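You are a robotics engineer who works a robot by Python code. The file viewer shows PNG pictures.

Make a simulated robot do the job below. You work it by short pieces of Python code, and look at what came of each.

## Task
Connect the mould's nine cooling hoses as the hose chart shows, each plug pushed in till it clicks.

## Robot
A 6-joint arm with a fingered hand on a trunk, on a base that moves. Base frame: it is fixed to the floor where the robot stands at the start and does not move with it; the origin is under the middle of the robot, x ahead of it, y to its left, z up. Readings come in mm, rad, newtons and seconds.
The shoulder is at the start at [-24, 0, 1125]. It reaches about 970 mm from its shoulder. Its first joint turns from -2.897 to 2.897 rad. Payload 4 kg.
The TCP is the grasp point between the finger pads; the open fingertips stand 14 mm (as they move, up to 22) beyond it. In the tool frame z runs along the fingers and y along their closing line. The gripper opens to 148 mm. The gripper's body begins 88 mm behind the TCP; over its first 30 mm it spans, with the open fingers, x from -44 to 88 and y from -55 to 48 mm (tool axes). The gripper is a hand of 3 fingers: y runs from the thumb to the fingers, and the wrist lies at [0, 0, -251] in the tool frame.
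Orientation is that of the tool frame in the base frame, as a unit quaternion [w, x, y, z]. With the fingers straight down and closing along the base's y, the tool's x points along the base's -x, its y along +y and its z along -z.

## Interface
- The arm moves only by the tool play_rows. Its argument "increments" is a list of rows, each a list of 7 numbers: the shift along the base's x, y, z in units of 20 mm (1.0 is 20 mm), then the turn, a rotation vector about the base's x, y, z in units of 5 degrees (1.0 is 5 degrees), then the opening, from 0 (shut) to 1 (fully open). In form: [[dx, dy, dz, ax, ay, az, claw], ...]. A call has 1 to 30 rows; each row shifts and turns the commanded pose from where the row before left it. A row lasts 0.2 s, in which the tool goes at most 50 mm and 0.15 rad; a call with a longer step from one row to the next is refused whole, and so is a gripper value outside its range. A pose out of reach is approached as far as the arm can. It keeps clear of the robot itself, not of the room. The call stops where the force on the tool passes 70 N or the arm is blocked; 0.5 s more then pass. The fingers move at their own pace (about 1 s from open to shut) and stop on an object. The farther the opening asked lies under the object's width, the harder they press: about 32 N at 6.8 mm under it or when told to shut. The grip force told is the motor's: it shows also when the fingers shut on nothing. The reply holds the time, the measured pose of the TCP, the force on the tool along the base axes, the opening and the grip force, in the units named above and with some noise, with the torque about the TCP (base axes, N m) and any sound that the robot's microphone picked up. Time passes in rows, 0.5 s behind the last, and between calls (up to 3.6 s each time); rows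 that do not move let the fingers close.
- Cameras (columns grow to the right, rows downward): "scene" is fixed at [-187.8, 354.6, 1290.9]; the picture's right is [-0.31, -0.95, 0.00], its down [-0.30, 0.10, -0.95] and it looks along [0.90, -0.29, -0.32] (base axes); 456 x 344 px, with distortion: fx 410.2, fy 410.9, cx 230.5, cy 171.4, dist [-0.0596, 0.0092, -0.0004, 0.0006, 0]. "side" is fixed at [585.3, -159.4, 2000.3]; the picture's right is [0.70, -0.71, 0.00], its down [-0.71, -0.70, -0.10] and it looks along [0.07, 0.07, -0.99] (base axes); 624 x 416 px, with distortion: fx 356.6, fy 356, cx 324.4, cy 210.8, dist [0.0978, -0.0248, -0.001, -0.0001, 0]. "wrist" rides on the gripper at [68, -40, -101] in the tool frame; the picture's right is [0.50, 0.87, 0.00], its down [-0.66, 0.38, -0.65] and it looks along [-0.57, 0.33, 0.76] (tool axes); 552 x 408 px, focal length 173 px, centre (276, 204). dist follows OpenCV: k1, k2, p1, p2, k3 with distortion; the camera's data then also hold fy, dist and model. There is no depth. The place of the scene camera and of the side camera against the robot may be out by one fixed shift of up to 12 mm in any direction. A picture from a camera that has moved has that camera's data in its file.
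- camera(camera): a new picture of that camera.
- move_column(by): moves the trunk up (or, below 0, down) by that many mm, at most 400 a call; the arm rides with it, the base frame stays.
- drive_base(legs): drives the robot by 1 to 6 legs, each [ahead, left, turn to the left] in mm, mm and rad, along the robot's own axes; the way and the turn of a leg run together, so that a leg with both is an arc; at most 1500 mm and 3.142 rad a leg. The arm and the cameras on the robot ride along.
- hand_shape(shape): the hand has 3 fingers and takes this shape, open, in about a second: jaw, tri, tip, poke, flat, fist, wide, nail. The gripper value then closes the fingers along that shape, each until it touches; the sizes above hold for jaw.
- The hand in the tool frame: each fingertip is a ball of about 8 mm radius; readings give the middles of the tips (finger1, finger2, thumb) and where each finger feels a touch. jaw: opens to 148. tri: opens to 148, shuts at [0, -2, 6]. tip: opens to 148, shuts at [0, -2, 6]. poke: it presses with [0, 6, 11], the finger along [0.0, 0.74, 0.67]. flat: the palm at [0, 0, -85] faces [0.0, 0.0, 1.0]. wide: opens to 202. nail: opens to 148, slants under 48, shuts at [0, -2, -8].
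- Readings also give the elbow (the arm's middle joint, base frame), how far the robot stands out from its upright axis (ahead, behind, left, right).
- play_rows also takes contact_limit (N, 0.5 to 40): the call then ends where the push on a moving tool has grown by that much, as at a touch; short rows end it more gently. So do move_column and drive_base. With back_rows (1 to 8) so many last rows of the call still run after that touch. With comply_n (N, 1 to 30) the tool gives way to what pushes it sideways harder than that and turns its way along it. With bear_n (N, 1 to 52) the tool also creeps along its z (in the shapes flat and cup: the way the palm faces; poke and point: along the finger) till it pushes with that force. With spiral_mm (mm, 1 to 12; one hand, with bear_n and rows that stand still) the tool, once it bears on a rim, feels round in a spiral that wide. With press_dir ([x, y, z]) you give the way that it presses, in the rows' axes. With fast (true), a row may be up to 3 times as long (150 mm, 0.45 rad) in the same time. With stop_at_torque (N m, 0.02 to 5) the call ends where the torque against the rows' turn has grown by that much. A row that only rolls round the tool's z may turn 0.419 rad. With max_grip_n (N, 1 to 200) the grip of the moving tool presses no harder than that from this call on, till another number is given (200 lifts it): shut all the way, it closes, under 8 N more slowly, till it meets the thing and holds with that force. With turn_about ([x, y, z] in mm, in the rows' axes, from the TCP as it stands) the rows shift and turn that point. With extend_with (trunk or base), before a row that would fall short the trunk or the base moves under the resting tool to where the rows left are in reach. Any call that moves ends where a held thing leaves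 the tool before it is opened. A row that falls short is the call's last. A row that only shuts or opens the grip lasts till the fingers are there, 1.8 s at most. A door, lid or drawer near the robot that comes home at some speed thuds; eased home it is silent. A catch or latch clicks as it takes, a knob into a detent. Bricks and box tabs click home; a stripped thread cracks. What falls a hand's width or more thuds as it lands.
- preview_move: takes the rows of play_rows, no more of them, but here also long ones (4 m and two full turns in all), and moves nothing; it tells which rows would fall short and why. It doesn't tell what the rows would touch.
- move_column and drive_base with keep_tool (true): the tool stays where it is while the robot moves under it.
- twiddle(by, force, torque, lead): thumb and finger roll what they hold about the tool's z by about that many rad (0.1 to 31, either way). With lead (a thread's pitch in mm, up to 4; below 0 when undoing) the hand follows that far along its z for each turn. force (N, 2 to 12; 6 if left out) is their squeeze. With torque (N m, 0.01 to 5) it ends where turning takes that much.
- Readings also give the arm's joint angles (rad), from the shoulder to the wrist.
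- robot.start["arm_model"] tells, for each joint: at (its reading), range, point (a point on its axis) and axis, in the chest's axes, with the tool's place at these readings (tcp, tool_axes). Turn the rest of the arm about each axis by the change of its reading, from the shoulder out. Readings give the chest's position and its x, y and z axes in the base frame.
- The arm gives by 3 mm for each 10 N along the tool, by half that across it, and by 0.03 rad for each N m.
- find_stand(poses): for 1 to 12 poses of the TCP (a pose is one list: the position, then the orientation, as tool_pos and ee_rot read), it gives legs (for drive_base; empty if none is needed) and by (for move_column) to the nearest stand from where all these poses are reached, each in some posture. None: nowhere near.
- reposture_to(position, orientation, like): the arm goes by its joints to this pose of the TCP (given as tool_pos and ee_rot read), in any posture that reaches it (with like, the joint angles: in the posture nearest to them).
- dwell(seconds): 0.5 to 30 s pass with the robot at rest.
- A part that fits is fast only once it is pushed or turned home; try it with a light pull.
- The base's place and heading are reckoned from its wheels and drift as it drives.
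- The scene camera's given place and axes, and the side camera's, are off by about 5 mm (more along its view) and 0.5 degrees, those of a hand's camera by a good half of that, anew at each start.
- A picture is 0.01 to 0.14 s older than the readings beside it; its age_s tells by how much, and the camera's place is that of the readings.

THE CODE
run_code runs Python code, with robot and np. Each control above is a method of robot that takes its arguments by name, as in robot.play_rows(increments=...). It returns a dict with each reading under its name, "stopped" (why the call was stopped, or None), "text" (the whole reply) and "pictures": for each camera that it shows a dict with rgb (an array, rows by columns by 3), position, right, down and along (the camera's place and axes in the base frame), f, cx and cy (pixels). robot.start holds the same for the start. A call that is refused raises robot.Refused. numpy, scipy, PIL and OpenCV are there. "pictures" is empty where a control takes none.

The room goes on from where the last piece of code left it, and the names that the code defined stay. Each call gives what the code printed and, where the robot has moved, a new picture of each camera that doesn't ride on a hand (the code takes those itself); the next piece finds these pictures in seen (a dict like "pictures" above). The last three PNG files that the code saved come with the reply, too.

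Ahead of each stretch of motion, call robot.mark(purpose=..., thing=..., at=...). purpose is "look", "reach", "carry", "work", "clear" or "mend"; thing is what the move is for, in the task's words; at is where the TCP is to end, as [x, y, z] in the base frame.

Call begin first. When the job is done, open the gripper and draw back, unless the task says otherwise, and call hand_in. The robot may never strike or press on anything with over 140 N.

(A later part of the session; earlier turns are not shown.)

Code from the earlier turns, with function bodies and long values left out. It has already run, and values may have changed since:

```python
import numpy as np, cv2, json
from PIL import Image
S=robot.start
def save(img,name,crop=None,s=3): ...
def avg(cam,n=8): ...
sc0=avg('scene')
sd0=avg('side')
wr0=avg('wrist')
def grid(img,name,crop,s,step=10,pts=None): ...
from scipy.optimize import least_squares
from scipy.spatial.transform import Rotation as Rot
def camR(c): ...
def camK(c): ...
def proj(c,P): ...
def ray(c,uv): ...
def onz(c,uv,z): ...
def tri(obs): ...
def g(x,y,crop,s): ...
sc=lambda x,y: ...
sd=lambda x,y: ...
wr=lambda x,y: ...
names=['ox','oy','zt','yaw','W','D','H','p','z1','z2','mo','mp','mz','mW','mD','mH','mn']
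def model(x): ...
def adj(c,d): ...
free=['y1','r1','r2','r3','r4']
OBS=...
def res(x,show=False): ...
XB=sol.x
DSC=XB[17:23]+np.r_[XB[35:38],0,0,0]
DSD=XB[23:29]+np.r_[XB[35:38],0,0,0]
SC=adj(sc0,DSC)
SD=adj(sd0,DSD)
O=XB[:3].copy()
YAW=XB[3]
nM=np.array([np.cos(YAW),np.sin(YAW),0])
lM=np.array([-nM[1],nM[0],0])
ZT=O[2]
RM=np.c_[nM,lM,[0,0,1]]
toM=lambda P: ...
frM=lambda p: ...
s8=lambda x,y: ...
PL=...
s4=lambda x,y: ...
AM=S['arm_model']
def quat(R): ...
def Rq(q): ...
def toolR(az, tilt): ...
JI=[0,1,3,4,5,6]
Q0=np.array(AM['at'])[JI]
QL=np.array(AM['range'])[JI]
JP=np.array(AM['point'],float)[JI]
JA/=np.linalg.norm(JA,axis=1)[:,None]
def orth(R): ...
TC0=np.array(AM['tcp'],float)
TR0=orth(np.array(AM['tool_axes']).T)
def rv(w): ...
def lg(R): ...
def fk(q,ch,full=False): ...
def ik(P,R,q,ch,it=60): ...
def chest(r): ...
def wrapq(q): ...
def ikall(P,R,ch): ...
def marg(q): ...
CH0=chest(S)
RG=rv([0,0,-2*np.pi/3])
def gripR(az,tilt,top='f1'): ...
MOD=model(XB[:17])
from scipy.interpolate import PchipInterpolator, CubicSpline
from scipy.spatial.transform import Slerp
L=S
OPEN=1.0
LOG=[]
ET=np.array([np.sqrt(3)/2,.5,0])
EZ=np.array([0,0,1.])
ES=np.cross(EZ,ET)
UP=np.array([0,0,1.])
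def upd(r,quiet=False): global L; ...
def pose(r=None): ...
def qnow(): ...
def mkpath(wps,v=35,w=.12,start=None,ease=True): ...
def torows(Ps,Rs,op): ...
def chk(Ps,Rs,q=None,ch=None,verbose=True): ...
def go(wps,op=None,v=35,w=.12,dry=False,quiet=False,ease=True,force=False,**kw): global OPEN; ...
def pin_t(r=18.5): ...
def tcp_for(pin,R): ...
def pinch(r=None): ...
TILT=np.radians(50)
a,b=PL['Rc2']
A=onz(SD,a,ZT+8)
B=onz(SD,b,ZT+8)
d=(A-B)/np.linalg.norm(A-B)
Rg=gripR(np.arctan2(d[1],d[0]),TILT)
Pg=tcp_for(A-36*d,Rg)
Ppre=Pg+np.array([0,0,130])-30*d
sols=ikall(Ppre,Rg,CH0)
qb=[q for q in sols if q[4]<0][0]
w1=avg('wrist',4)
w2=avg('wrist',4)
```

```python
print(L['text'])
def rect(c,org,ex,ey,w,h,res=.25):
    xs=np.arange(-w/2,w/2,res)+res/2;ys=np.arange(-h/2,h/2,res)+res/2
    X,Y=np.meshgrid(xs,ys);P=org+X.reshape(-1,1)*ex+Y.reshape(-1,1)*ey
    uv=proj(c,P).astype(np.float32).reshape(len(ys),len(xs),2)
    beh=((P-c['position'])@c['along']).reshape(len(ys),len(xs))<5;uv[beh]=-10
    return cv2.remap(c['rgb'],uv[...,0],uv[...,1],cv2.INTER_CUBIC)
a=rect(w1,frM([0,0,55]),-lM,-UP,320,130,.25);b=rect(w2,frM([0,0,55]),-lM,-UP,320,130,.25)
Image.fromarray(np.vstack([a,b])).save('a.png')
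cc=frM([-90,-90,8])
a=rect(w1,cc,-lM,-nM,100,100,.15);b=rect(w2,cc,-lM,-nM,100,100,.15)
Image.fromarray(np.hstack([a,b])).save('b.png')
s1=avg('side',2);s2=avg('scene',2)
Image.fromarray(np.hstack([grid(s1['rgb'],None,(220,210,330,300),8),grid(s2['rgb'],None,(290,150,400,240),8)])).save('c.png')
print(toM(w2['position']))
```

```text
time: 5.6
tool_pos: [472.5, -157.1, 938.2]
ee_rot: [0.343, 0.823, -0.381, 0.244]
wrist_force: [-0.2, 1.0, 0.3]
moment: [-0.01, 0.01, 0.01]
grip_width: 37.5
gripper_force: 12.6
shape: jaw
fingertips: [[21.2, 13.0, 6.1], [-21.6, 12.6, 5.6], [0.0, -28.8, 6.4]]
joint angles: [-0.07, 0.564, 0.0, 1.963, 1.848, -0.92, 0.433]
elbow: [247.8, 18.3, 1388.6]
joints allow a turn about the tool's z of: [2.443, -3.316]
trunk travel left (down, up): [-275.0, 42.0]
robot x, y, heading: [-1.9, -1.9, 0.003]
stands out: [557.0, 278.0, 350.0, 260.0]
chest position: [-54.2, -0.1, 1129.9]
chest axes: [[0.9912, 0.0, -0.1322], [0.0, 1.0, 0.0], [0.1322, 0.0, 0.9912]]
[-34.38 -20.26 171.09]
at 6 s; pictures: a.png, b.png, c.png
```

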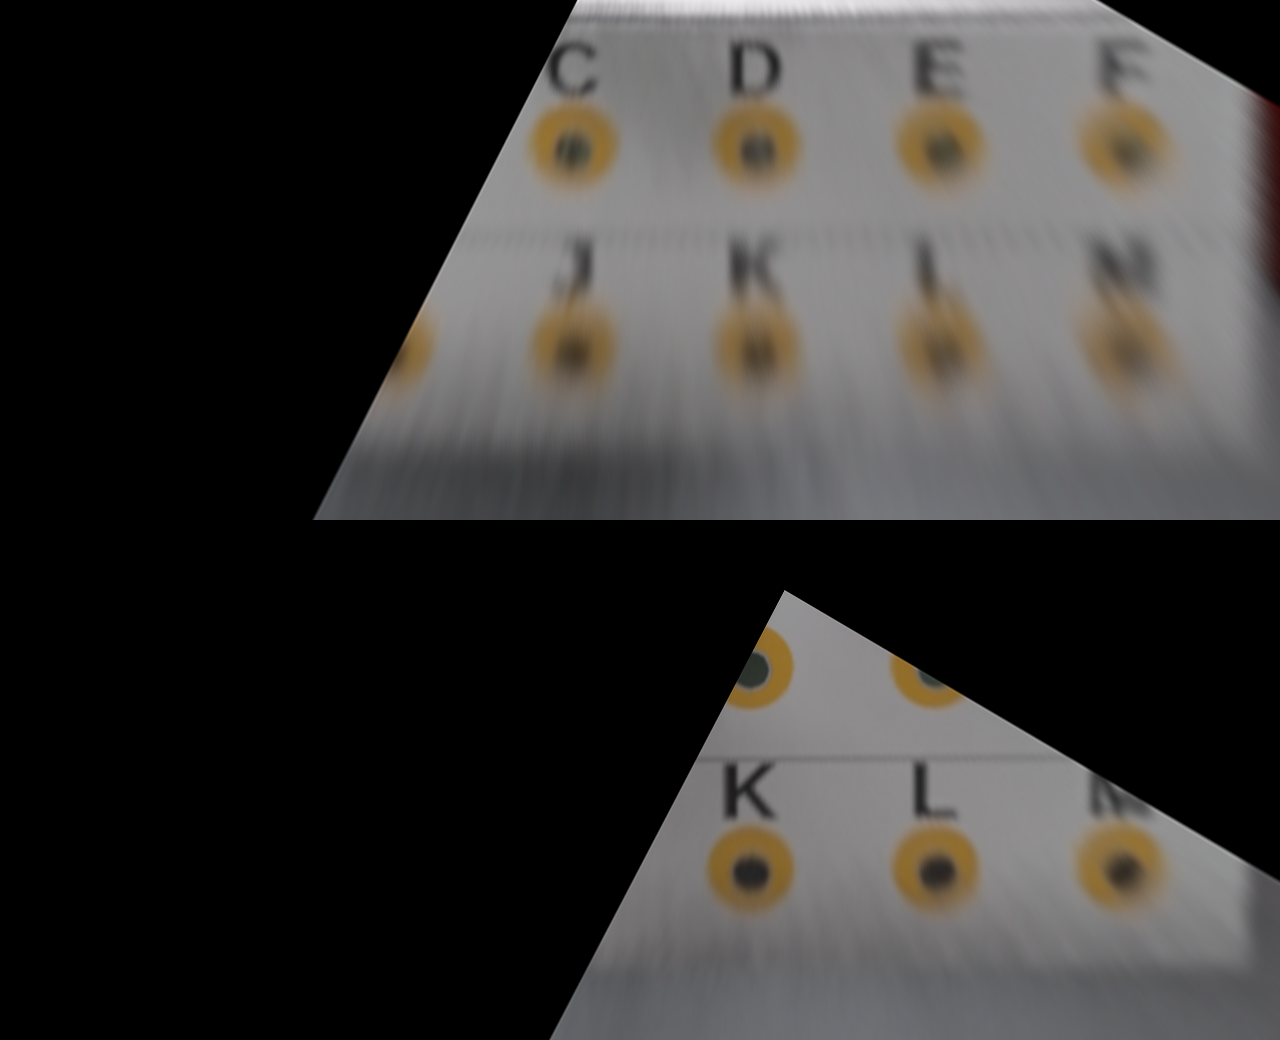

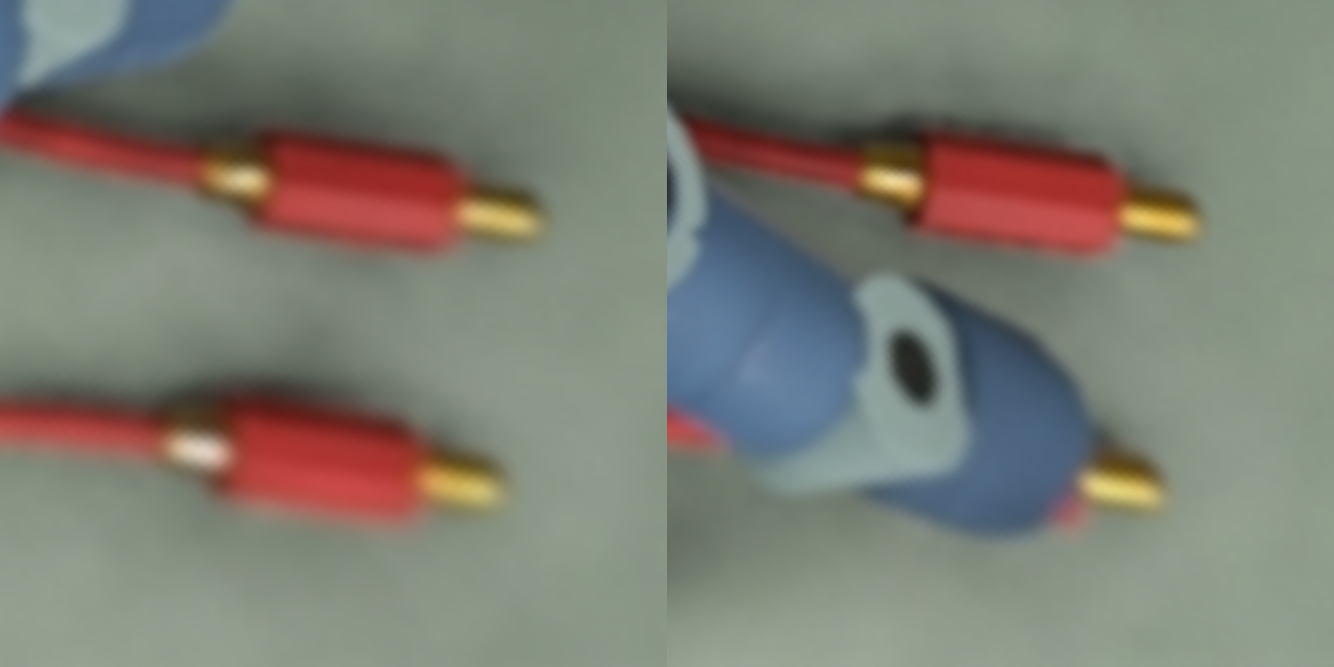

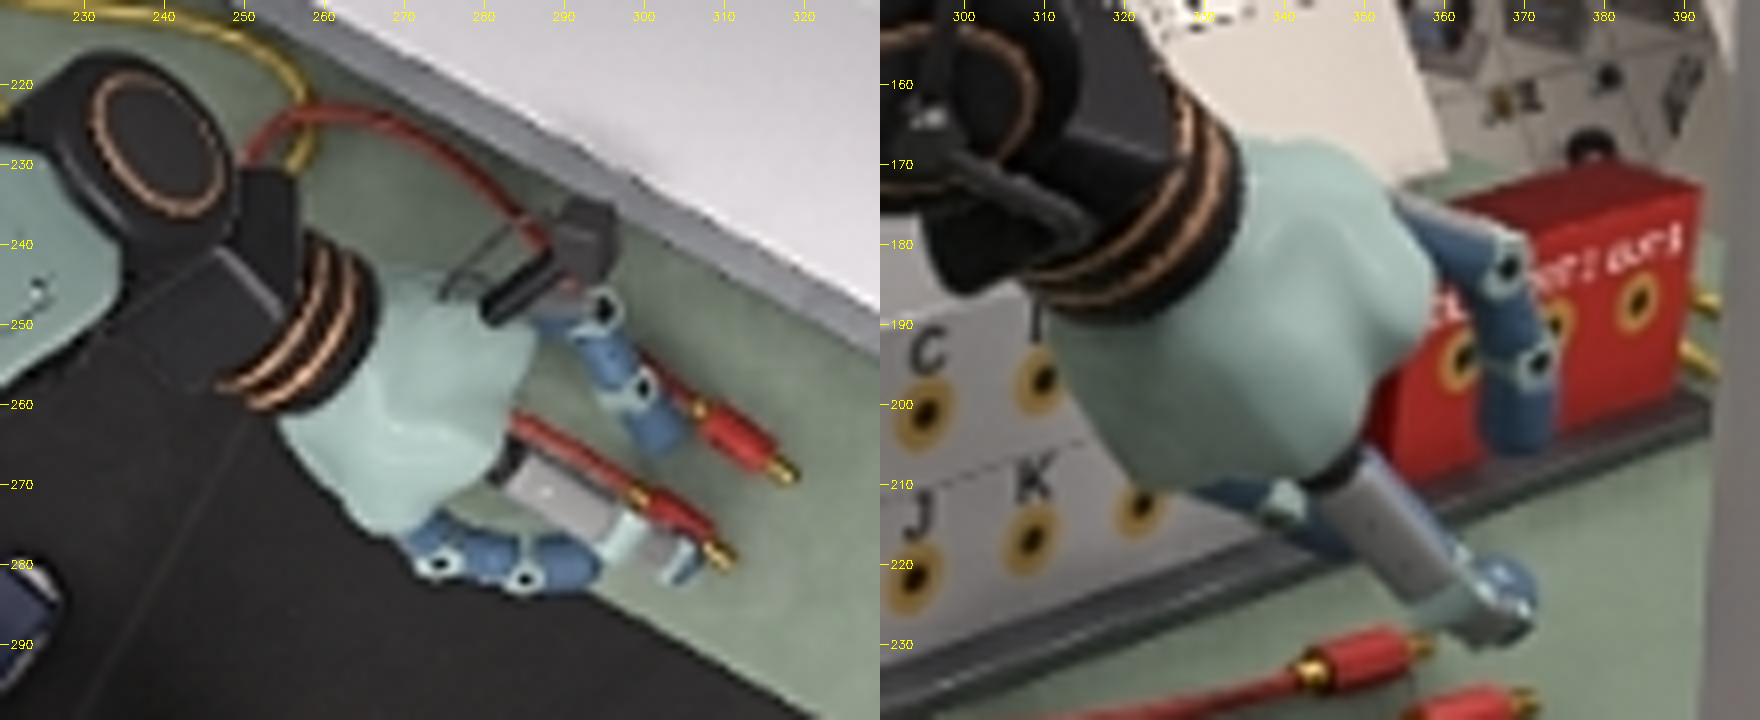

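```python
def wcam(p,r,HE):
    # wrist picture p with its camera corrected by hand-eye offset HE (camera axes)
    Rc=camR(p).T;q=dict(p)
    q['position']=p['position']+Rc@HE[:3];R2=Rc@rv(HE[3:6])
    q['right'],q['down'],q['along']=R2[:,0],R2[:,1],R2[:,2];return q
def brass(im):
    f=im.astype(np.float32);s=f.sum(2)+30
    return (f[...,0]+f[...,1]*.6-1.6*f[...,2])/s
def findsock(c,k,MOD,win=34,res=.25):
    P=MOD[k]
    im=rect(c,P,-lM,-UP,win,win,res);f=im.astype(np.float32)
    if (im.sum(2)==0).mean()>.12:return None
    if k.startswith('OUT'): b=(f[...,1]-f[...,2])/(f.sum(2)+30)
    else: b=brass(im)
    n=im.shape[0];yy,xx=np.mgrid[:n,:n];
    t=np.hypot(*np.mgrid[-48:49,-48:49])*res;ker=((t>5.5)&(t<10.5))*1.;neg=((t<4)|((t>11)&(t<12.1)))*1.
    ker=ker/ker.sum()-neg/neg.sum()*.7
    sc_=cv2.filter2D(b,-1,ker.astype(np.float32),borderType=cv2.BORDER_REPLICATE);sc_=cv2.GaussianBlur(sc_,(0,0),2)
    j,i=np.unravel_index(sc_.argmax(),sc_.shape)
    dx=(i+.5)*res-win/2;dy=(j+.5)*res-win/2
    Q=P-lM*dx-UP*dy
    return proj(c,Q)[0],np.array([-dx,-dy]),float(sc_.max())
VIEWS=[wr0,w1,w2]
WOBS=[]
for vi,ks in((1,'CDEFJKLM'),(2,'KLM')):
    for k in ks:
        o=findsock(VIEWS[vi],k,MOD,36);print(vi,k,o)
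        if o:WOBS.append((vi,k,o[0]))
for ci,k,uv in OBS:
    if ci==2:WOBS.append((0,k,np.array(uv)))
def rp(c,px,py): return proj(c,cc-lM*(px-333)*.15-nM*(py-333)*.15)[0]
WOBS+=[(1,'r1',rp(w1,360,192)),(1,'r2',rp(w1,322,462)),(2,'r1',rp(w2,1021-667,193))]
FOBS=[o for o in OBS if o[0]<2]
def res2(x,show=False):
    M=model(x[:17]); sh=x[35:38]
    for i,k in enumerate(free):M[k]=np.r_[x[38+2*i:40+2*i],x[2]+8]
    cs=[adj(sc0,x[17:23]+np.r_[sh,0,0,0]),adj(sd0,x[23:29]+np.r_[sh,0,0,0])]
    pv=x[48:].reshape(-1,6)
    ws=[adj(wcam(v,None,x[29:35]),pv[i]) for i,v in enumerate(VIEWS)]
    r=[]
    for ci,k,uv in FOBS:
        e=proj(cs[ci],M[k])[0]-uv; r+=list(e/0.35)
    for vi,k,uv in WOBS:
        e=proj(ws[vi],M[k])[0]-uv; r+=list(e/0.5)
        if show and np.abs(e).max()>.7:print(vi,k,e)
    r+=list(x[17:20]/4)+list(x[20:23]/.007)+list(x[23:26]/4)+list(x[26:29]/.007)+list(x[29:32]/2.5)+list(x[32:35]/.005)+list(sh/6)
    r+=list((pv/np.array([.4,.4,.4,.002,.002,.002])).ravel())
    return np.array(r)
X0=np.r_[XB,np.zeros(6*len(VIEWS))];X0[29:35]=0
sol=least_squares(res2,X0,loss='soft_l1',x_scale='jac');X2=sol.x;res2(X2,True)
def adopt(X):
    global HE,DSC,DSD,SC,SD,O,YAW,nM,lM,ZT,RM,MOD
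    HE=X[29:35].copy();DSC=X[17:23]+np.r_[X[35:38],0,0,0];DSD=X[23:29]+np.r_[X[35:38],0,0,0]
    SC=adj(sc0,DSC);SD=adj(sd0,DSD)
    O=X[:3].copy();YAW=X[3];nM=np.array([np.cos(YAW),np.sin(YAW),0]);lM=np.array([-nM[1],nM[0],0]);ZT=O[2];RM=np.c_[nM,lM,[0,0,1]];MOD=model(X[:17])
    print({k:round(float(v),3) for k,v in zip(names,X[:17])});print('HE',HE[:3],np.degrees(HE[3:]),'sc',DSC[:3],np.degrees(DSC[3:]),'sd',DSD[:3],np.degrees(DSD[3:]))
adopt(X2);print(X2[48:].reshape(-1,6)*[1,1,1,57,57,57]);print([toM(np.r_[X2[38+2*i:40+2*i],ZT+8]) for i in range(5)])
cov=np.linalg.inv(sol.jac.T@sol.jac);print(np.sqrt(np.diag(cov))[:4],np.sqrt(np.diag(cov))[29:35])
```

```text
1 C None
1 D (array([100.84, 101.74]), array([-6.62,  1.12]), 0.16708345711231232)
1 E (array([153.46,  61.73]), array([-7.12,  1.38]), 0.13151000440120697)
1 F (array([195.51,  29.87]), array([-8.12,  1.38]), 0.09747285395860672)
1 J (array([ 56.83, 159.48]), array([-6.12,  0.38]), 0.0916314572095871)
1 K (array([105.52, 119.92]), array([-6.62,  1.12]), 0.08250512927770615)
1 L (array([145.56,  87.4 ]), array([-6.88,  1.88]), 0.07316805422306061)
1 M (array([179.34,  60.03]), array([-7.38,  2.38]), 0.057929858565330505)
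2 K (array([ 57.38, 113.99]), array([-5.12, -0.12]), 0.25251448154449463)
2 L (array([130.11,  61.69]), array([-6.12,  0.12]), 0.2218368500471115)
2 M (array([184.7 ,  22.26]), array([-7.12,  0.62]), 0.16276605427265167)
0 mBL [-0.89  0.4 ]
{'ox': 559.566, 'oy': -67.062, 'zt': 863.405, 'yaw': 0.281, 'W': 289.801, 'D': 97.413, 'H': 112.245, 'p': 45.334, 'z1': 33.433, 'z2': 83.068, 'mo': 256.164, 'mp': 45.194, 'mz': 47.345, 'mW': 150.157, 'mD': 37.721, 'mH': 82.503, 'mn': 0.412}
HE [-2.84  0.39 -1.06] [-0.23 -0.04 -0.2 ] sc [ 0.18 -3.6  -0.73] [-0.42  0.15 -0.27] sd [-3.06 -2.08  2.67] [0.11 0.   0.21]
[[ 0.   -0.03 -0.01 -0.02 -0.01 -0.01]
 [-0.11  0.33 -0.04  0.05  0.06  0.01]
 [ 0.11 -0.26  0.05 -0.04 -0.01 -0.01]]
[array([-64.26, 291.1 ,   8.  ]), array([-68.44, -87.  ,   8.  ]), array([-109.32,  -81.46,    8.  ]), array([229.49, 143.6 ,   8.  ]), array([188.25, 143.8 ,   8.  ])]
[1.43 1.28 2.93 0.  ] [1.81 1.82 2.03 0.   0.   0.  ]
at 6 s; pictures: none, as the robot has not moved
```

```python
def W(n=4): return wcam(avg('wrist',n),L,HE)
c=wcam(w2,L,HE);P,R=pose();print(proj(c,[P+R@np.array(t) for t in L['fingertips']]))
c1=wcam(w1,L,HE)
A=onz(c1,rp(w1,510,487),ZT+8);B=onz(c1,rp(w1,165,445),ZT+8);d=(A-B)/np.linalg.norm(A-B);print(toM(A),toM(B),np.degrees(np.arctan2(d@lM,d@nM)))
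ctr=np.r_[X2[42:44],ZT+8]
Rg=gripR(np.arctan2(d[1],d[0]),TILT);Pg=tcp_for(ctr-8*d,Rg)
r=go([(Pg+[0,0,22],Rg)],op=28/148,v=14)
w3=W();grid(w3['rgb'],'a.png',(150,80,400,280),5,20,proj(w3,[A,B,ctr]+[pose()[0]+pose()[1]@np.array(t) for t in L['fingertips']]))
print(toM(pinch()),toM(w3['position']))
```

```text
[[310.49 176.67]
 [279.88 213.4 ]
 [246.   173.25]]
[-112.13 -109.58    8.  ] [-105.95  -58.33    8.  ] -96.88278287989313
rows 5 ikerr 0.0001 margin 0.60 maxstep 0.03 minJ6 0.90 qend [-0.04  0.65  1.93  1.81 -0.9   0.49]
tool_pos: [476.2, -168.5, 902.2] | wrist_force: [0.2, -0.1, -0.9] | moment: [0.01, 0.01, 0.0] | grip_width: 28.9 | gripper_force: 0.0 | fingertips: [[19.1, 10.9, 5.3], [-18.7, 10.7, 6.2], [0.6, -21.9, 6.1]] | joint angles: [-0.042, 0.653, 0.0, 1.923, 1.815, -0.899, 0.48] | joints allow a turn about the tool's z of: [2.443, -3.491]
[-108.08  -72.93   27.86] [-31.9  -30.88 134.15]
at 7 s; pictures: scene, side, a.png
```

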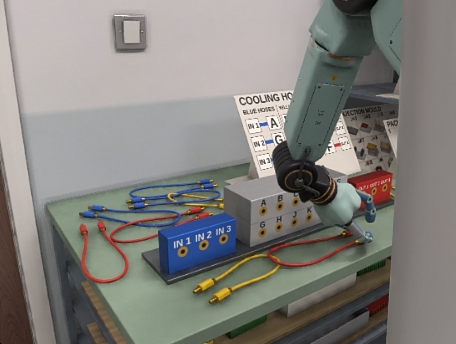

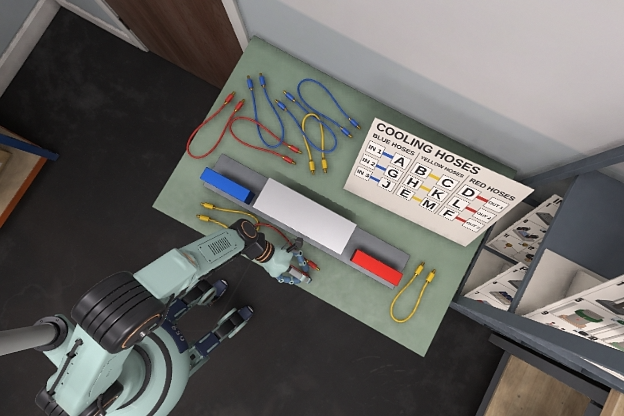

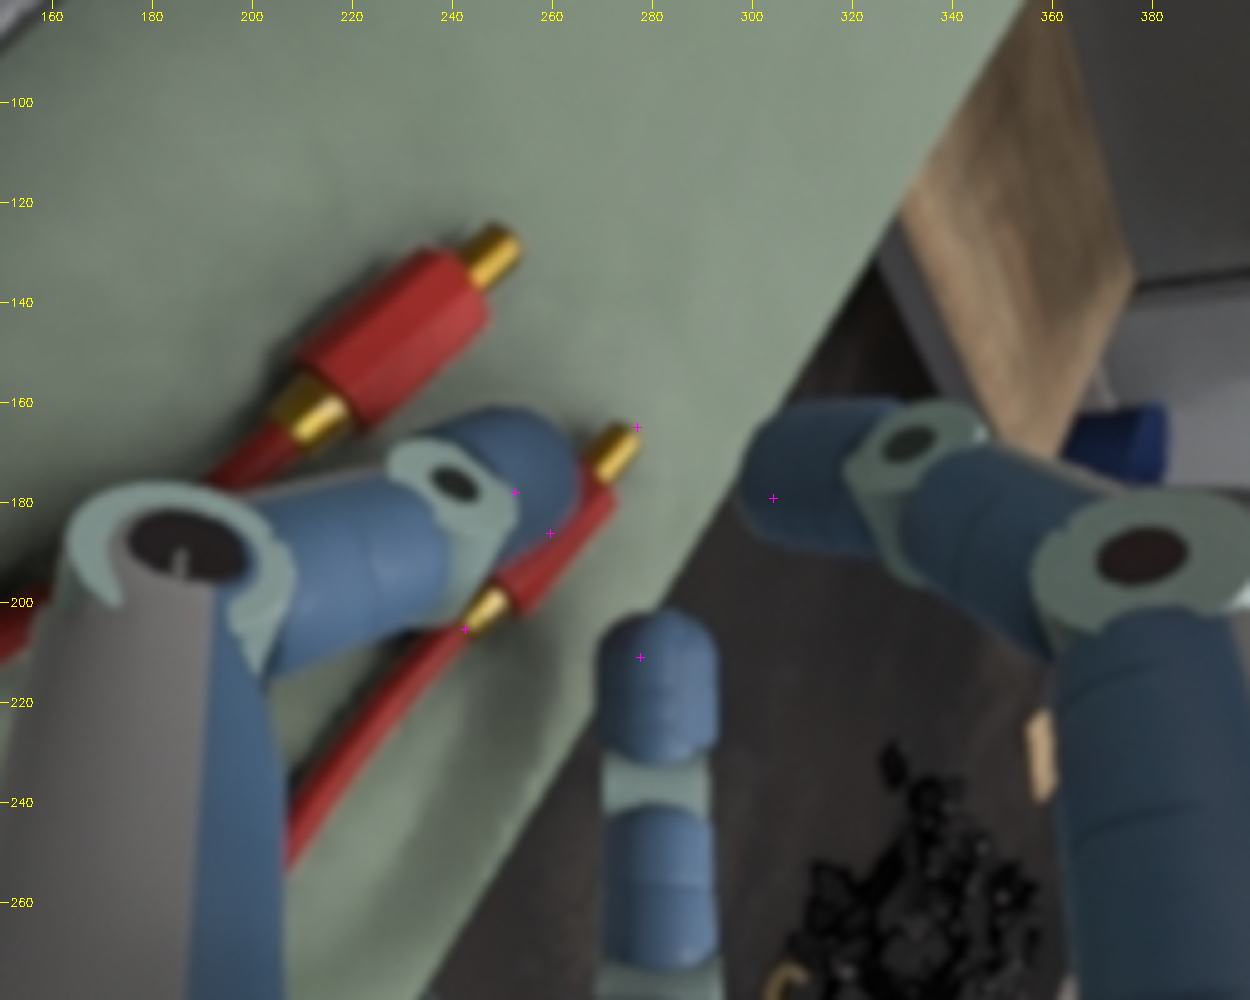

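```python
for v,r in((wr0,S),(w1,LOG[0]),(w2,LOG[1])):
    P,R=pose(r);print((v['position']-P)@R,camR(v)@R@[1,0,0],np.round(camR(v)@R,4).tolist())
r=go([(Pg+[0,0,-5],Rg)],v=4,ease=False,contact_limit=3)
print(toM(pinch()),L['text'])
w4=W();grid(w4['rgb'],'a.png',(150,80,400,280),5,20,proj(w4,[A,B,ctr]+[pose()[0]+pose()[1]@np.array(t) for t in L['fingertips']]))
```

```text
[  67.2  -41.2 -102.2] [ 0.5  -0.66 -0.57] [[0.5001, 0.866, -0.0011], [-0.6557, 0.3779, -0.6537], [-0.5656, 0.3276, 0.7568]]
[  70.69  -38.35 -100.07] [ 0.5  -0.66 -0.57] [[0.4999, 0.8661, 0.0024], [-0.6557, 0.3803, -0.6522], [-0.5658, 0.3245, 0.758]]
[  68.5   -39.83 -101.25] [ 0.5  -0.66 -0.57] [[0.4993, 0.8664, -0.0], [-0.656, 0.378, -0.6533], [-0.566, 0.3262, 0.7571]]
rows 7 ikerr 0.0001 margin 0.64 maxstep 0.01 minJ6 0.89 qend [-0.04  0.72  1.91  1.77 -0.89  0.55]
tool_pos: [475.6, -169.2, 881.9] | wrist_force: [-0.4, -0.5, 0.9] | moment: [0.0, -0.01, 0.01] | grip_width: 28.2 | gripper_force: 0.1 | fingertips: [[19.1, 10.9, 5.3], [-18.7, 10.7, 6.2], [0.6, -21.9, 6.1]] | touch: [-, -, [-4.5, -22.8, 15.2]] | joint angles: [-0.042, 0.705, 0.0, 1.915, 1.775, -0.895, 0.539] | joints allow a turn about the tool's z of: [2.443, -3.491] | stopped in row 7: the force on the tool changed by as much as was asked; the commanded pose now lies on the row's line, as far along as the tool got
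STOPPED stopped in row 7: the force on the tool changed by as much as was asked; the commanded pose now lies on the row's line, as far along as the tool got
[-108.83  -73.53    7.55] time: 9.1
tool_pos: [475.6, -169.2, 881.9]
ee_rot: [0.348, 0.819, -0.388, 0.241]
wrist_force: [-0.4, -0.5, 0.9]
moment: [0.0, -0.01, 0.01]
grip_width: 28.2
gripper_force: 0.1
shape: jaw
fingertips: [[19.1, 10.9, 5.3], [-18.7, 10.7, 6.2], [0.6, -21.9, 6.1]]
touch: [-, -, [-4.5, -22.8, 15.2]]
joint angles: [-0.042, 0.705, 0.0, 1.915, 1.775, -0.895, 0.539]
elbow: [278.7, 10.0, 1347.9]
joints allow a turn about the tool's z of: [2.443, -3.491]
trunk travel left (down, up): [-275.0, 42.0]
robot x, y, heading: [-1.9, -1.9, 0.003]
stands out: [562.0, 278.0, 350.0, 260.0]
chest position: [-54.2, -0.1, 1129.9]
chest axes: [[0.9912, 0.0, -0.1322], [0.0, 1.0, 0.0], [0.1322, 0.0, 0.9912]]
stopped in row 7: the force on the tool changed by as much as was asked; the commanded pose now lies on the row's line, as far along as the tool got
at 9 s; pictures: scene, side, a.png
```

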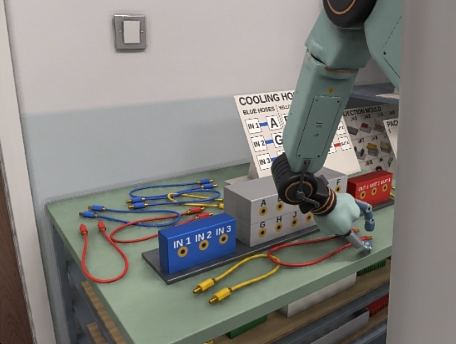

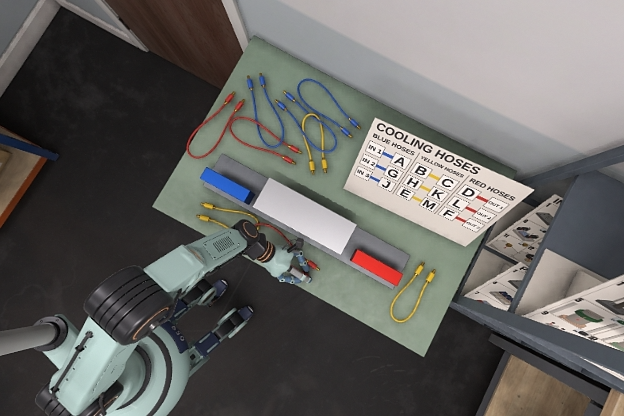

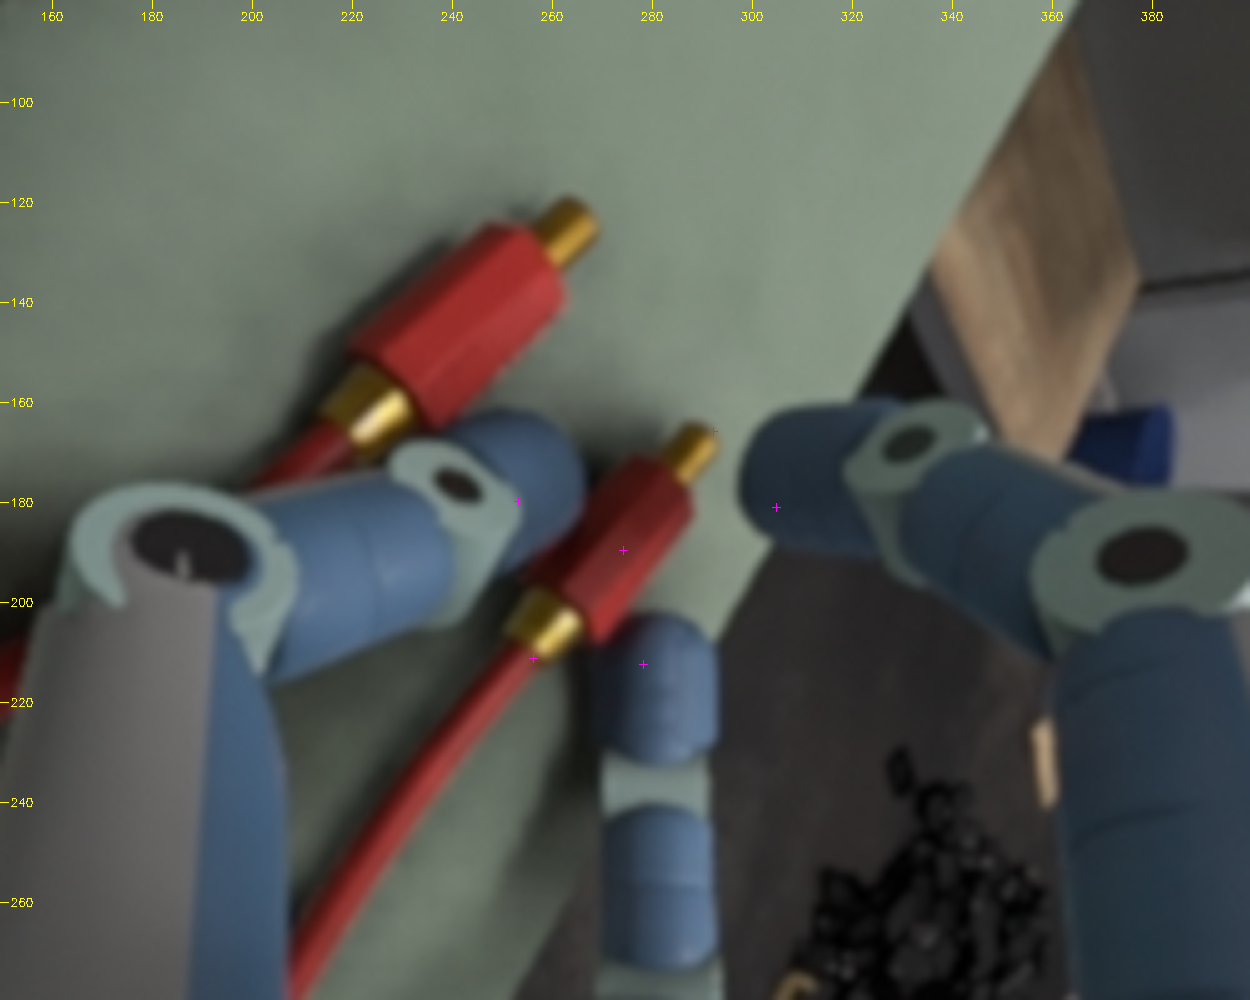

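```python
def grip(op,n=1,quiet=False,**kw):
    global OPEN;OPEN=op
    return upd(robot.play_rows(increments=[[0,0,0,0,0,0,float(op)]]*n,**kw),quiet)
TOUCH0=dict(L)
r=grip(0.)
w5=W();grid(w5['rgb'],'a.png',(200,110,360,250),8,20)
s2=avg('scene',2);grid(s2['rgb'],'b.png',(310,180,400,260),10)
print(r['touch'] if 'touch' in r else None,toM(pinch()))
```

```text
tool_pos: [475.6, -169.3, 881.8] | wrist_force: [-0.5, -1.3, 0.6] | mean force: [-0.03, -0.15, 0.25] | moment: [-0.02, 0.0, -0.01] | grip_width: 14.0 | gripper_force: 0.1 | fingertips: [[9.5, 4.1, 5.4], [-15.2, 9.6, 6.1], [0.0, -16.8, 6.4]] | joint angles: [-0.042, 0.705, 0.0, 1.913, 1.777, -0.895, 0.539] | joints allow a turn about the tool's z of: [2.443, -3.491]
None [-108.85  -73.62    7.45]
at 10 s; pictures: scene, side, a.png, b.png
```

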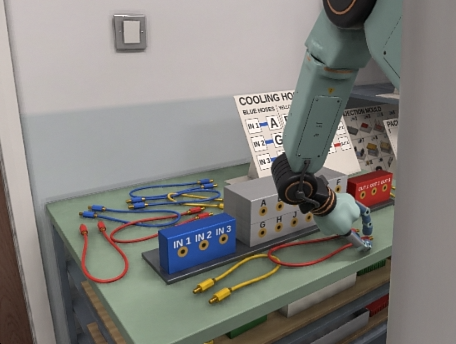

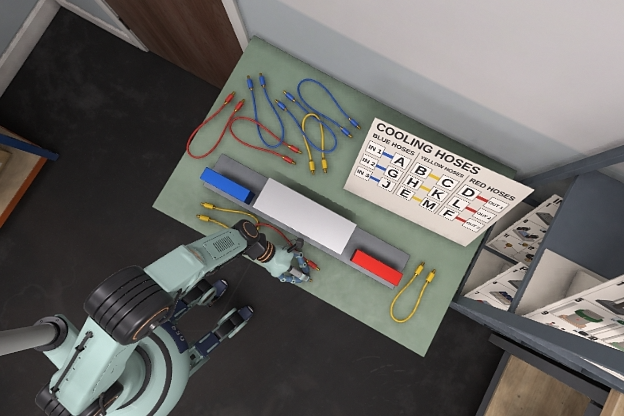

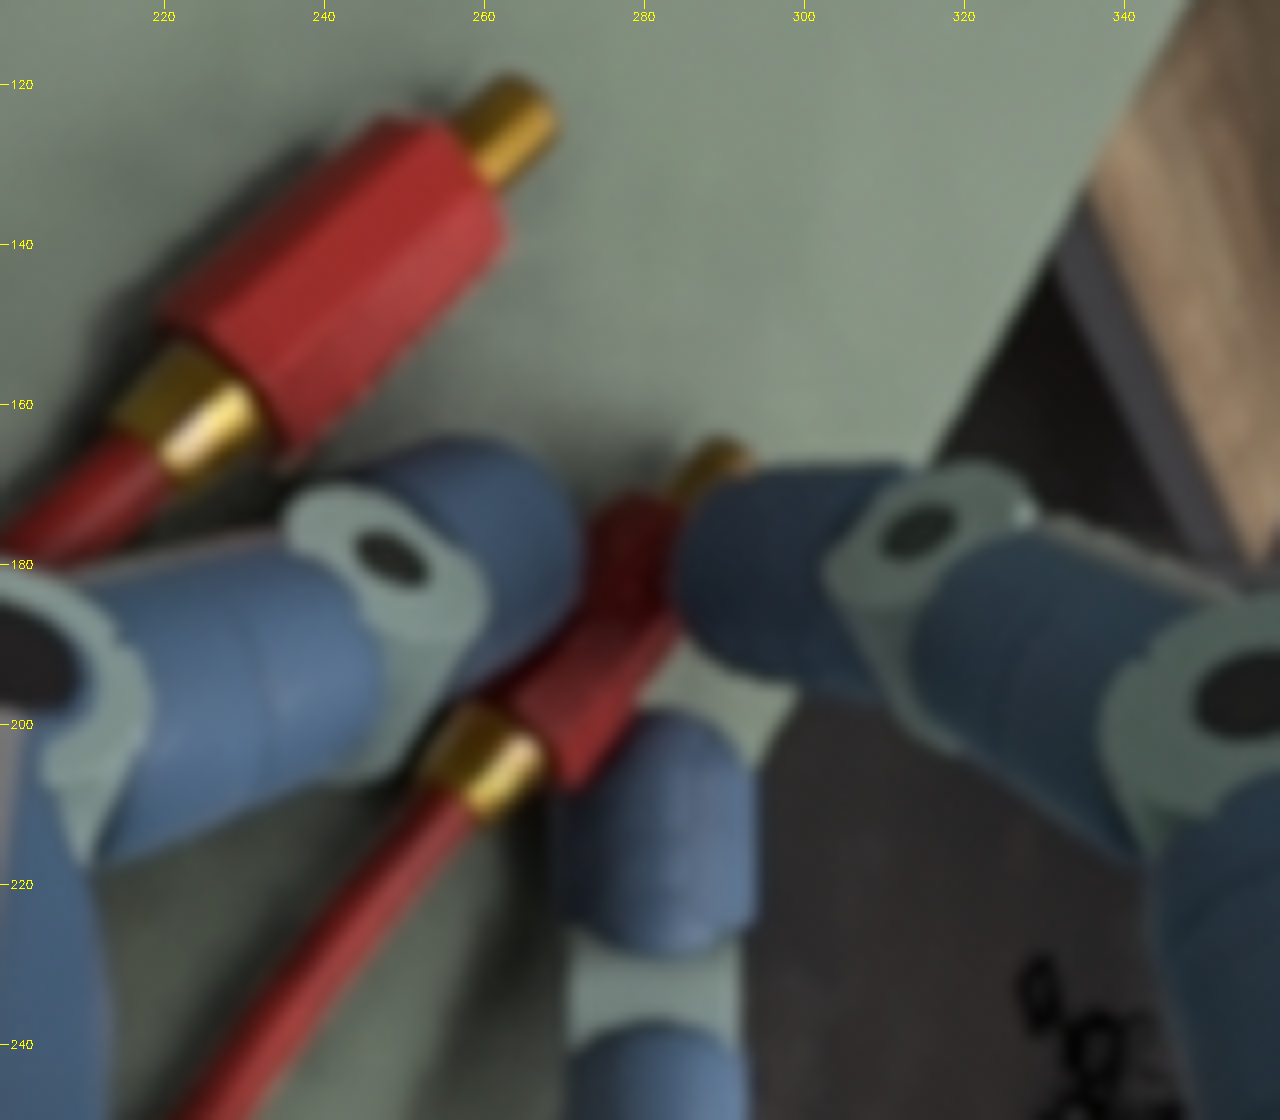

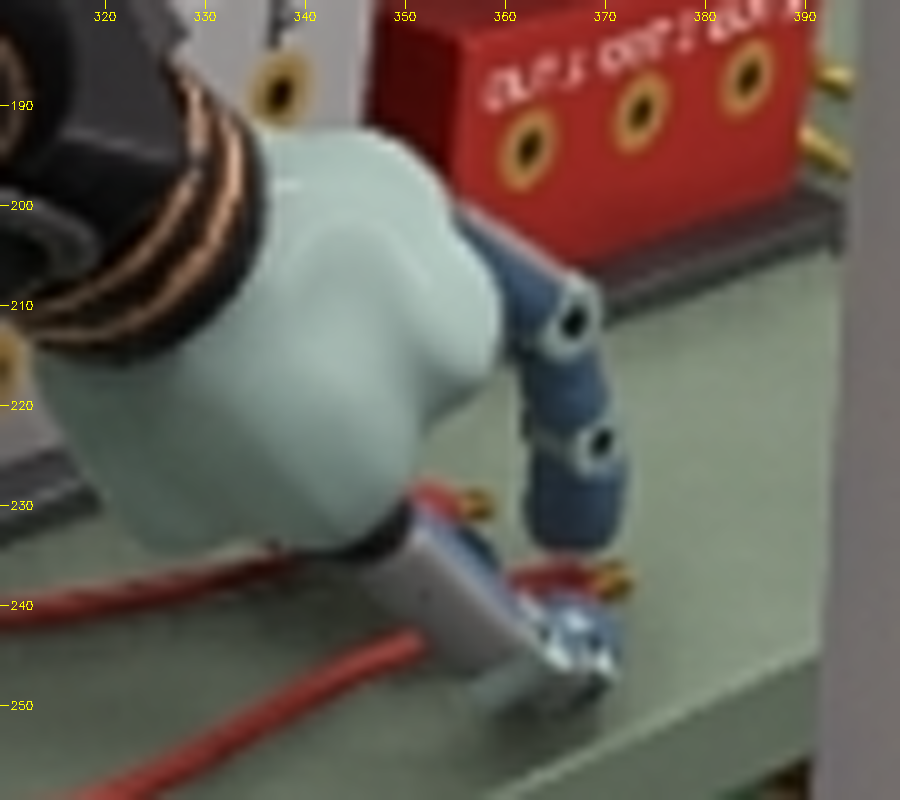

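```python
print(L['text'])
r=upd(robot.dwell(seconds=0.6))
w5=W();grid(w5['rgb'],'a.png',(200,110,360,250),8,20)
```

```text
time: 10.2
tool_pos: [475.6, -169.3, 881.8]
ee_rot: [0.348, 0.818, -0.389, 0.24]
wrist_force: [-0.5, -1.3, 0.6]
mean force: [-0.03, -0.15, 0.25]
moment: [-0.02, 0.0, -0.01]
grip_width: 14.0
gripper_force: 0.1
shape: jaw
fingertips: [[9.5, 4.1, 5.4], [-15.2, 9.6, 6.1], [0.0, -16.8, 6.4]]
joint angles: [-0.042, 0.705, 0.0, 1.913, 1.777, -0.895, 0.539]
elbow: [278.7, 10.0, 1347.9]
joints allow a turn about the tool's z of: [2.443, -3.491]
trunk travel left (down, up): [-275.0, 42.0]
robot x, y, heading: [-1.9, -1.9, 0.003]
stands out: [562.0, 278.0, 350.0, 260.0]
chest position: [-54.2, -0.1, 1129.9]
chest axes: [[0.9912, 0.0, -0.1322], [0.0, 1.0, 0.0], [0.1322, 0.0, 0.9912]]
tool_pos: [475.6, -170.0, 884.2] | wrist_force: [1.9, -2.1, 6.9] | mean force: [0.04, -0.33, 2.27] | moment: [-0.1, -0.02, -0.04] | grip_width: 11.2 | gripper_force: 21.6 | fingertips: [[0.6, 0.0, 1.9], [-4.9, 8.3, 2.4], [-0.9, -9.7, 3.3]] | joint angles: [-0.042, 0.702, 0.0, 1.913, 1.777, -0.897, 0.538]
at 11 s; pictures: scene, side, a.png
```

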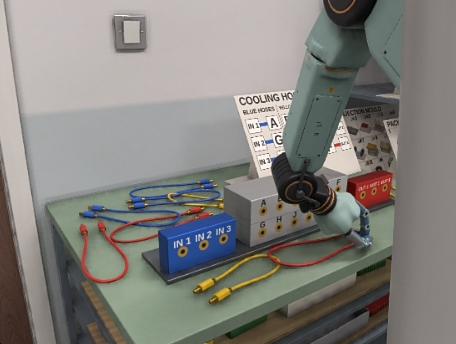

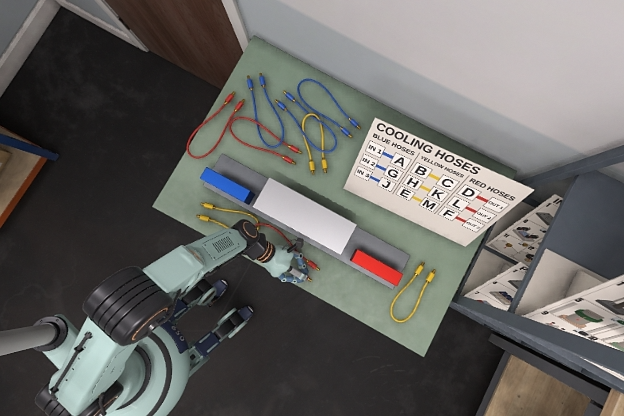

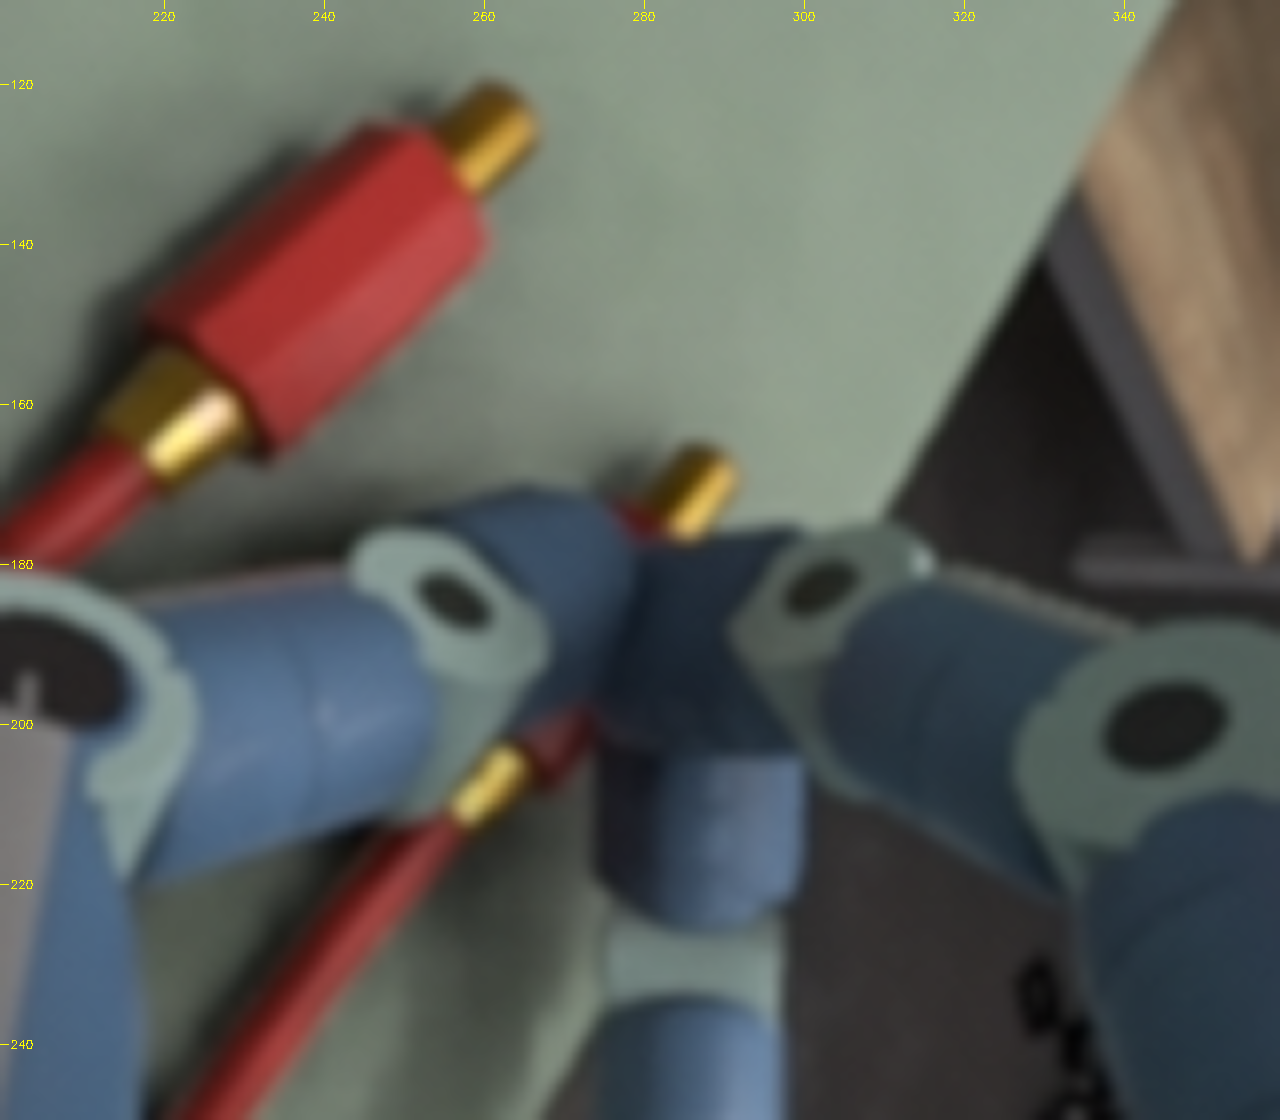

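```python
robot.mark(purpose='mend',thing='red hose, first plug',at=list(map(float,pose()[0])))
r=grip(26/148,3)
P,R=pose()
r=go([(P+[0,0,-3.5],Rg)],v=2,ease=False,contact_limit=5)
print(toM(pinch()))
w6=W();a=grid(w6['rgb'],None,(230,140,330,230),8,20)
r=grip(13/148,5,max_grip_n=12)
w7=W();b=grid(w7['rgb'],None,(230,140,330,230),8,20)
Image.fromarray(np.hstack([a,b])).save('a.png')
```

```text
tool_pos: [475.7, -170.0, 884.2] | wrist_force: [0.4, 0.0, -0.4] | mean force: [-0.06, 0.14, 1.03] | moment: [-0.01, -0.02, 0.02] | grip_width: 26.1 | gripper_force: 0.0 | fingertips: [[17.9, 10.9, 5.3], [-18.1, 10.5, 7.0], [0.0, -20.9, 5.9]] | joint angles: [-0.042, 0.7, 0.0, 1.915, 1.778, -0.899, 0.538] | joints allow a turn about the tool's z of: [2.443, -3.491]
rows 2 ikerr 0.0000 margin 0.65 maxstep 0.00 minJ6 0.89 qend [-0.04  0.71  1.91  1.77 -0.89  0.54]
tool_pos: [475.4, -169.5, 879.7] | wrist_force: [-0.4, 0.3, 2.4] | moment: [0.0, -0.02, 0.01] | grip_width: 26.0 | gripper_force: 0.1 | fingertips: [[17.9, 10.9, 5.3], [-18.1, 10.5, 7.0], [-0.5, -19.8, 5.3]] | touch: [-, -, [-4.6, -22.0, 15.0]] | joint angles: [-0.044, 0.709, 0.0, 1.911, 1.773, -0.897, 0.545] | joints allow a turn about the tool's z of: [2.443, -3.491] | stopped in row 2: the force on the tool changed by as much as was asked; the commanded pose now lies on the row's line, as far along as the tool got
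STOPPED stopped in row 2: the force on the tool changed by as much as was asked; the commanded pose now lies on the row's line, as far along as the tool got
[-109.1   -73.77    5.35]
tool_pos: [475.7, -169.7, 880.0] | wrist_force: [-0.6, -0.1, -0.6] | mean force: [-0.31, -0.16, 0.43] | moment: [0.0, 0.01, -0.01] | grip_width: 15.9 | gripper_force: 8.7 | fingertips: [[5.8, 2.7, 1.1], [-12.3, 7.6, 5.0], [0.0, -15.0, 4.6]] | touch: [[3.1, 1.0, 9.2], [-11.0, 2.9, 6.2], [-3.3, -10.0, 6.0]] | joint angles: [-0.044, 0.709, 0.0, 1.915, 1.772, -0.897, 0.546] | joints allow a turn about the tool's z of: [2.443, -3.491]
at 16 s; pictures: scene, side, a.png
```

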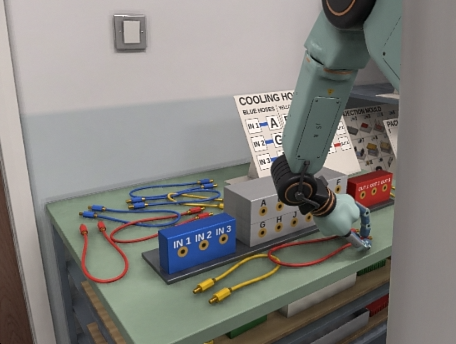

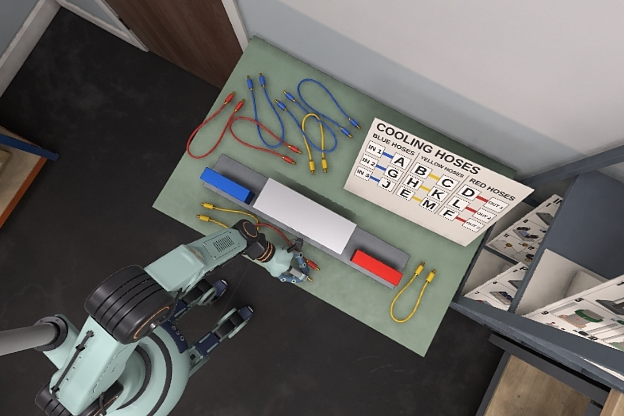

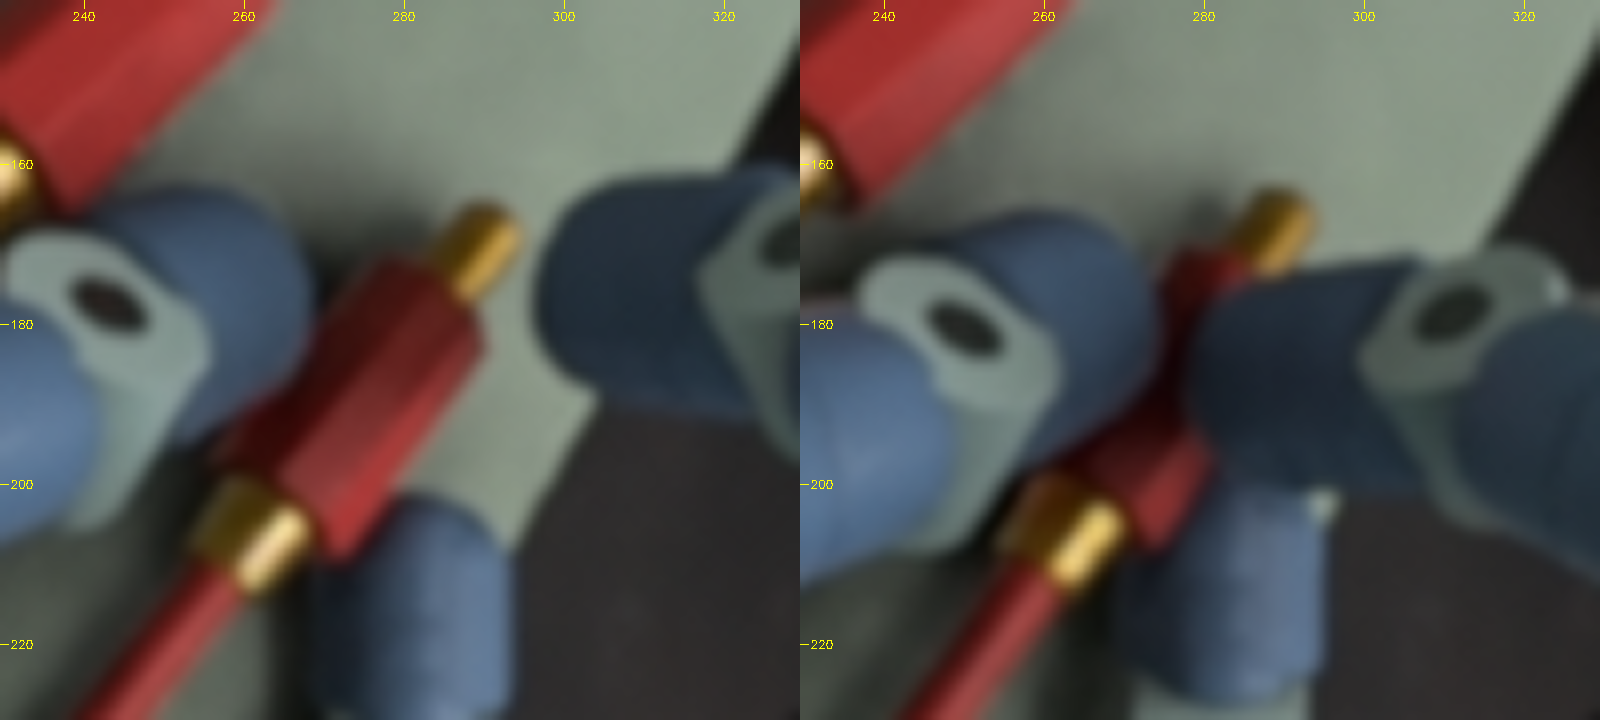

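```python
def gco(t):
    t=np.array(t,float);u=t@ET;return np.array([u*np.cos(TILT)+t[2]*np.sin(TILT),t@ES,u*np.sin(TILT)-t[2]*np.cos(TILT)])
def showt():
    print('tips(f,s,h)',[gco(t).round(1).tolist() for t in L['fingertips']],'touch',[gco(t).round(1).tolist() if t is not None and not isinstance(t,str) else None for t in L.get('touch',[])])
print(L['touch']);showt()
robot.mark(purpose='carry',thing='red hose, first plug to OUT 2',at=list(map(float,tcp_for(MOD['OUT2']-22*nM,gripR(YAW,TILT)))))
P,R=pose()
r=go([(P+[0,0,14],Rg)],v=5,ease=False);showt()
w8=W();a=grid(w8['rgb'],None,(230,140,330,230),8,20)
s2=avg('scene',2);b=grid(s2['rgb'],None,(335,205,385,250),16)
Image.fromarray(np.hstack([a,b])).save('a.png')
```

```text
[[3.1, 1.0, 9.2], [-11.0, 2.9, 6.2], [-3.3, -10.0, 6.0]]
tips(f,s,h) [[4.9, -0.6, 4.2], [-0.6, 12.7, -8.5], [-1.3, -13.0, -8.7]] touch [[9.1, -0.7, -3.5], [-0.4, 8.0, -10.2], [-0.5, -7.0, -9.9]]
rows 3 ikerr 0.0001 margin 0.64 maxstep 0.01 minJ6 0.90 qend [-0.04  0.68  1.92  1.79 -0.9   0.52]
tool_pos: [474.9, -169.0, 895.7] | wrist_force: [-0.8, -0.5, -0.8] | moment: [-0.03, 0.01, -0.02] | grip_width: 16.4 | gripper_force: 8.9 | fingertips: [[4.9, 2.5, 0.8], [-13.3, 7.9, 4.9], [0.0, -15.0, 4.6]] | touch: [[2.7, 1.3, 9.2], [-11.4, 2.7, 5.5], [-2.8, -10.7, 5.9]] | joint angles: [-0.044, 0.674, 0.0, 1.922, 1.792, -0.904, 0.513] | joints allow a turn about the tool's z of: [2.443, -3.491]
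tips(f,s,h) [[4.1, -0.3, 3.7], [-1.1, 13.5, -8.9], [-1.3, -13.0, -8.7]] touch [[9.0, -0.2, -3.6], [-1.3, 8.0, -10.1], [-0.5, -7.9, -9.7]]
at 17 s; pictures: scene, side, a.png
```

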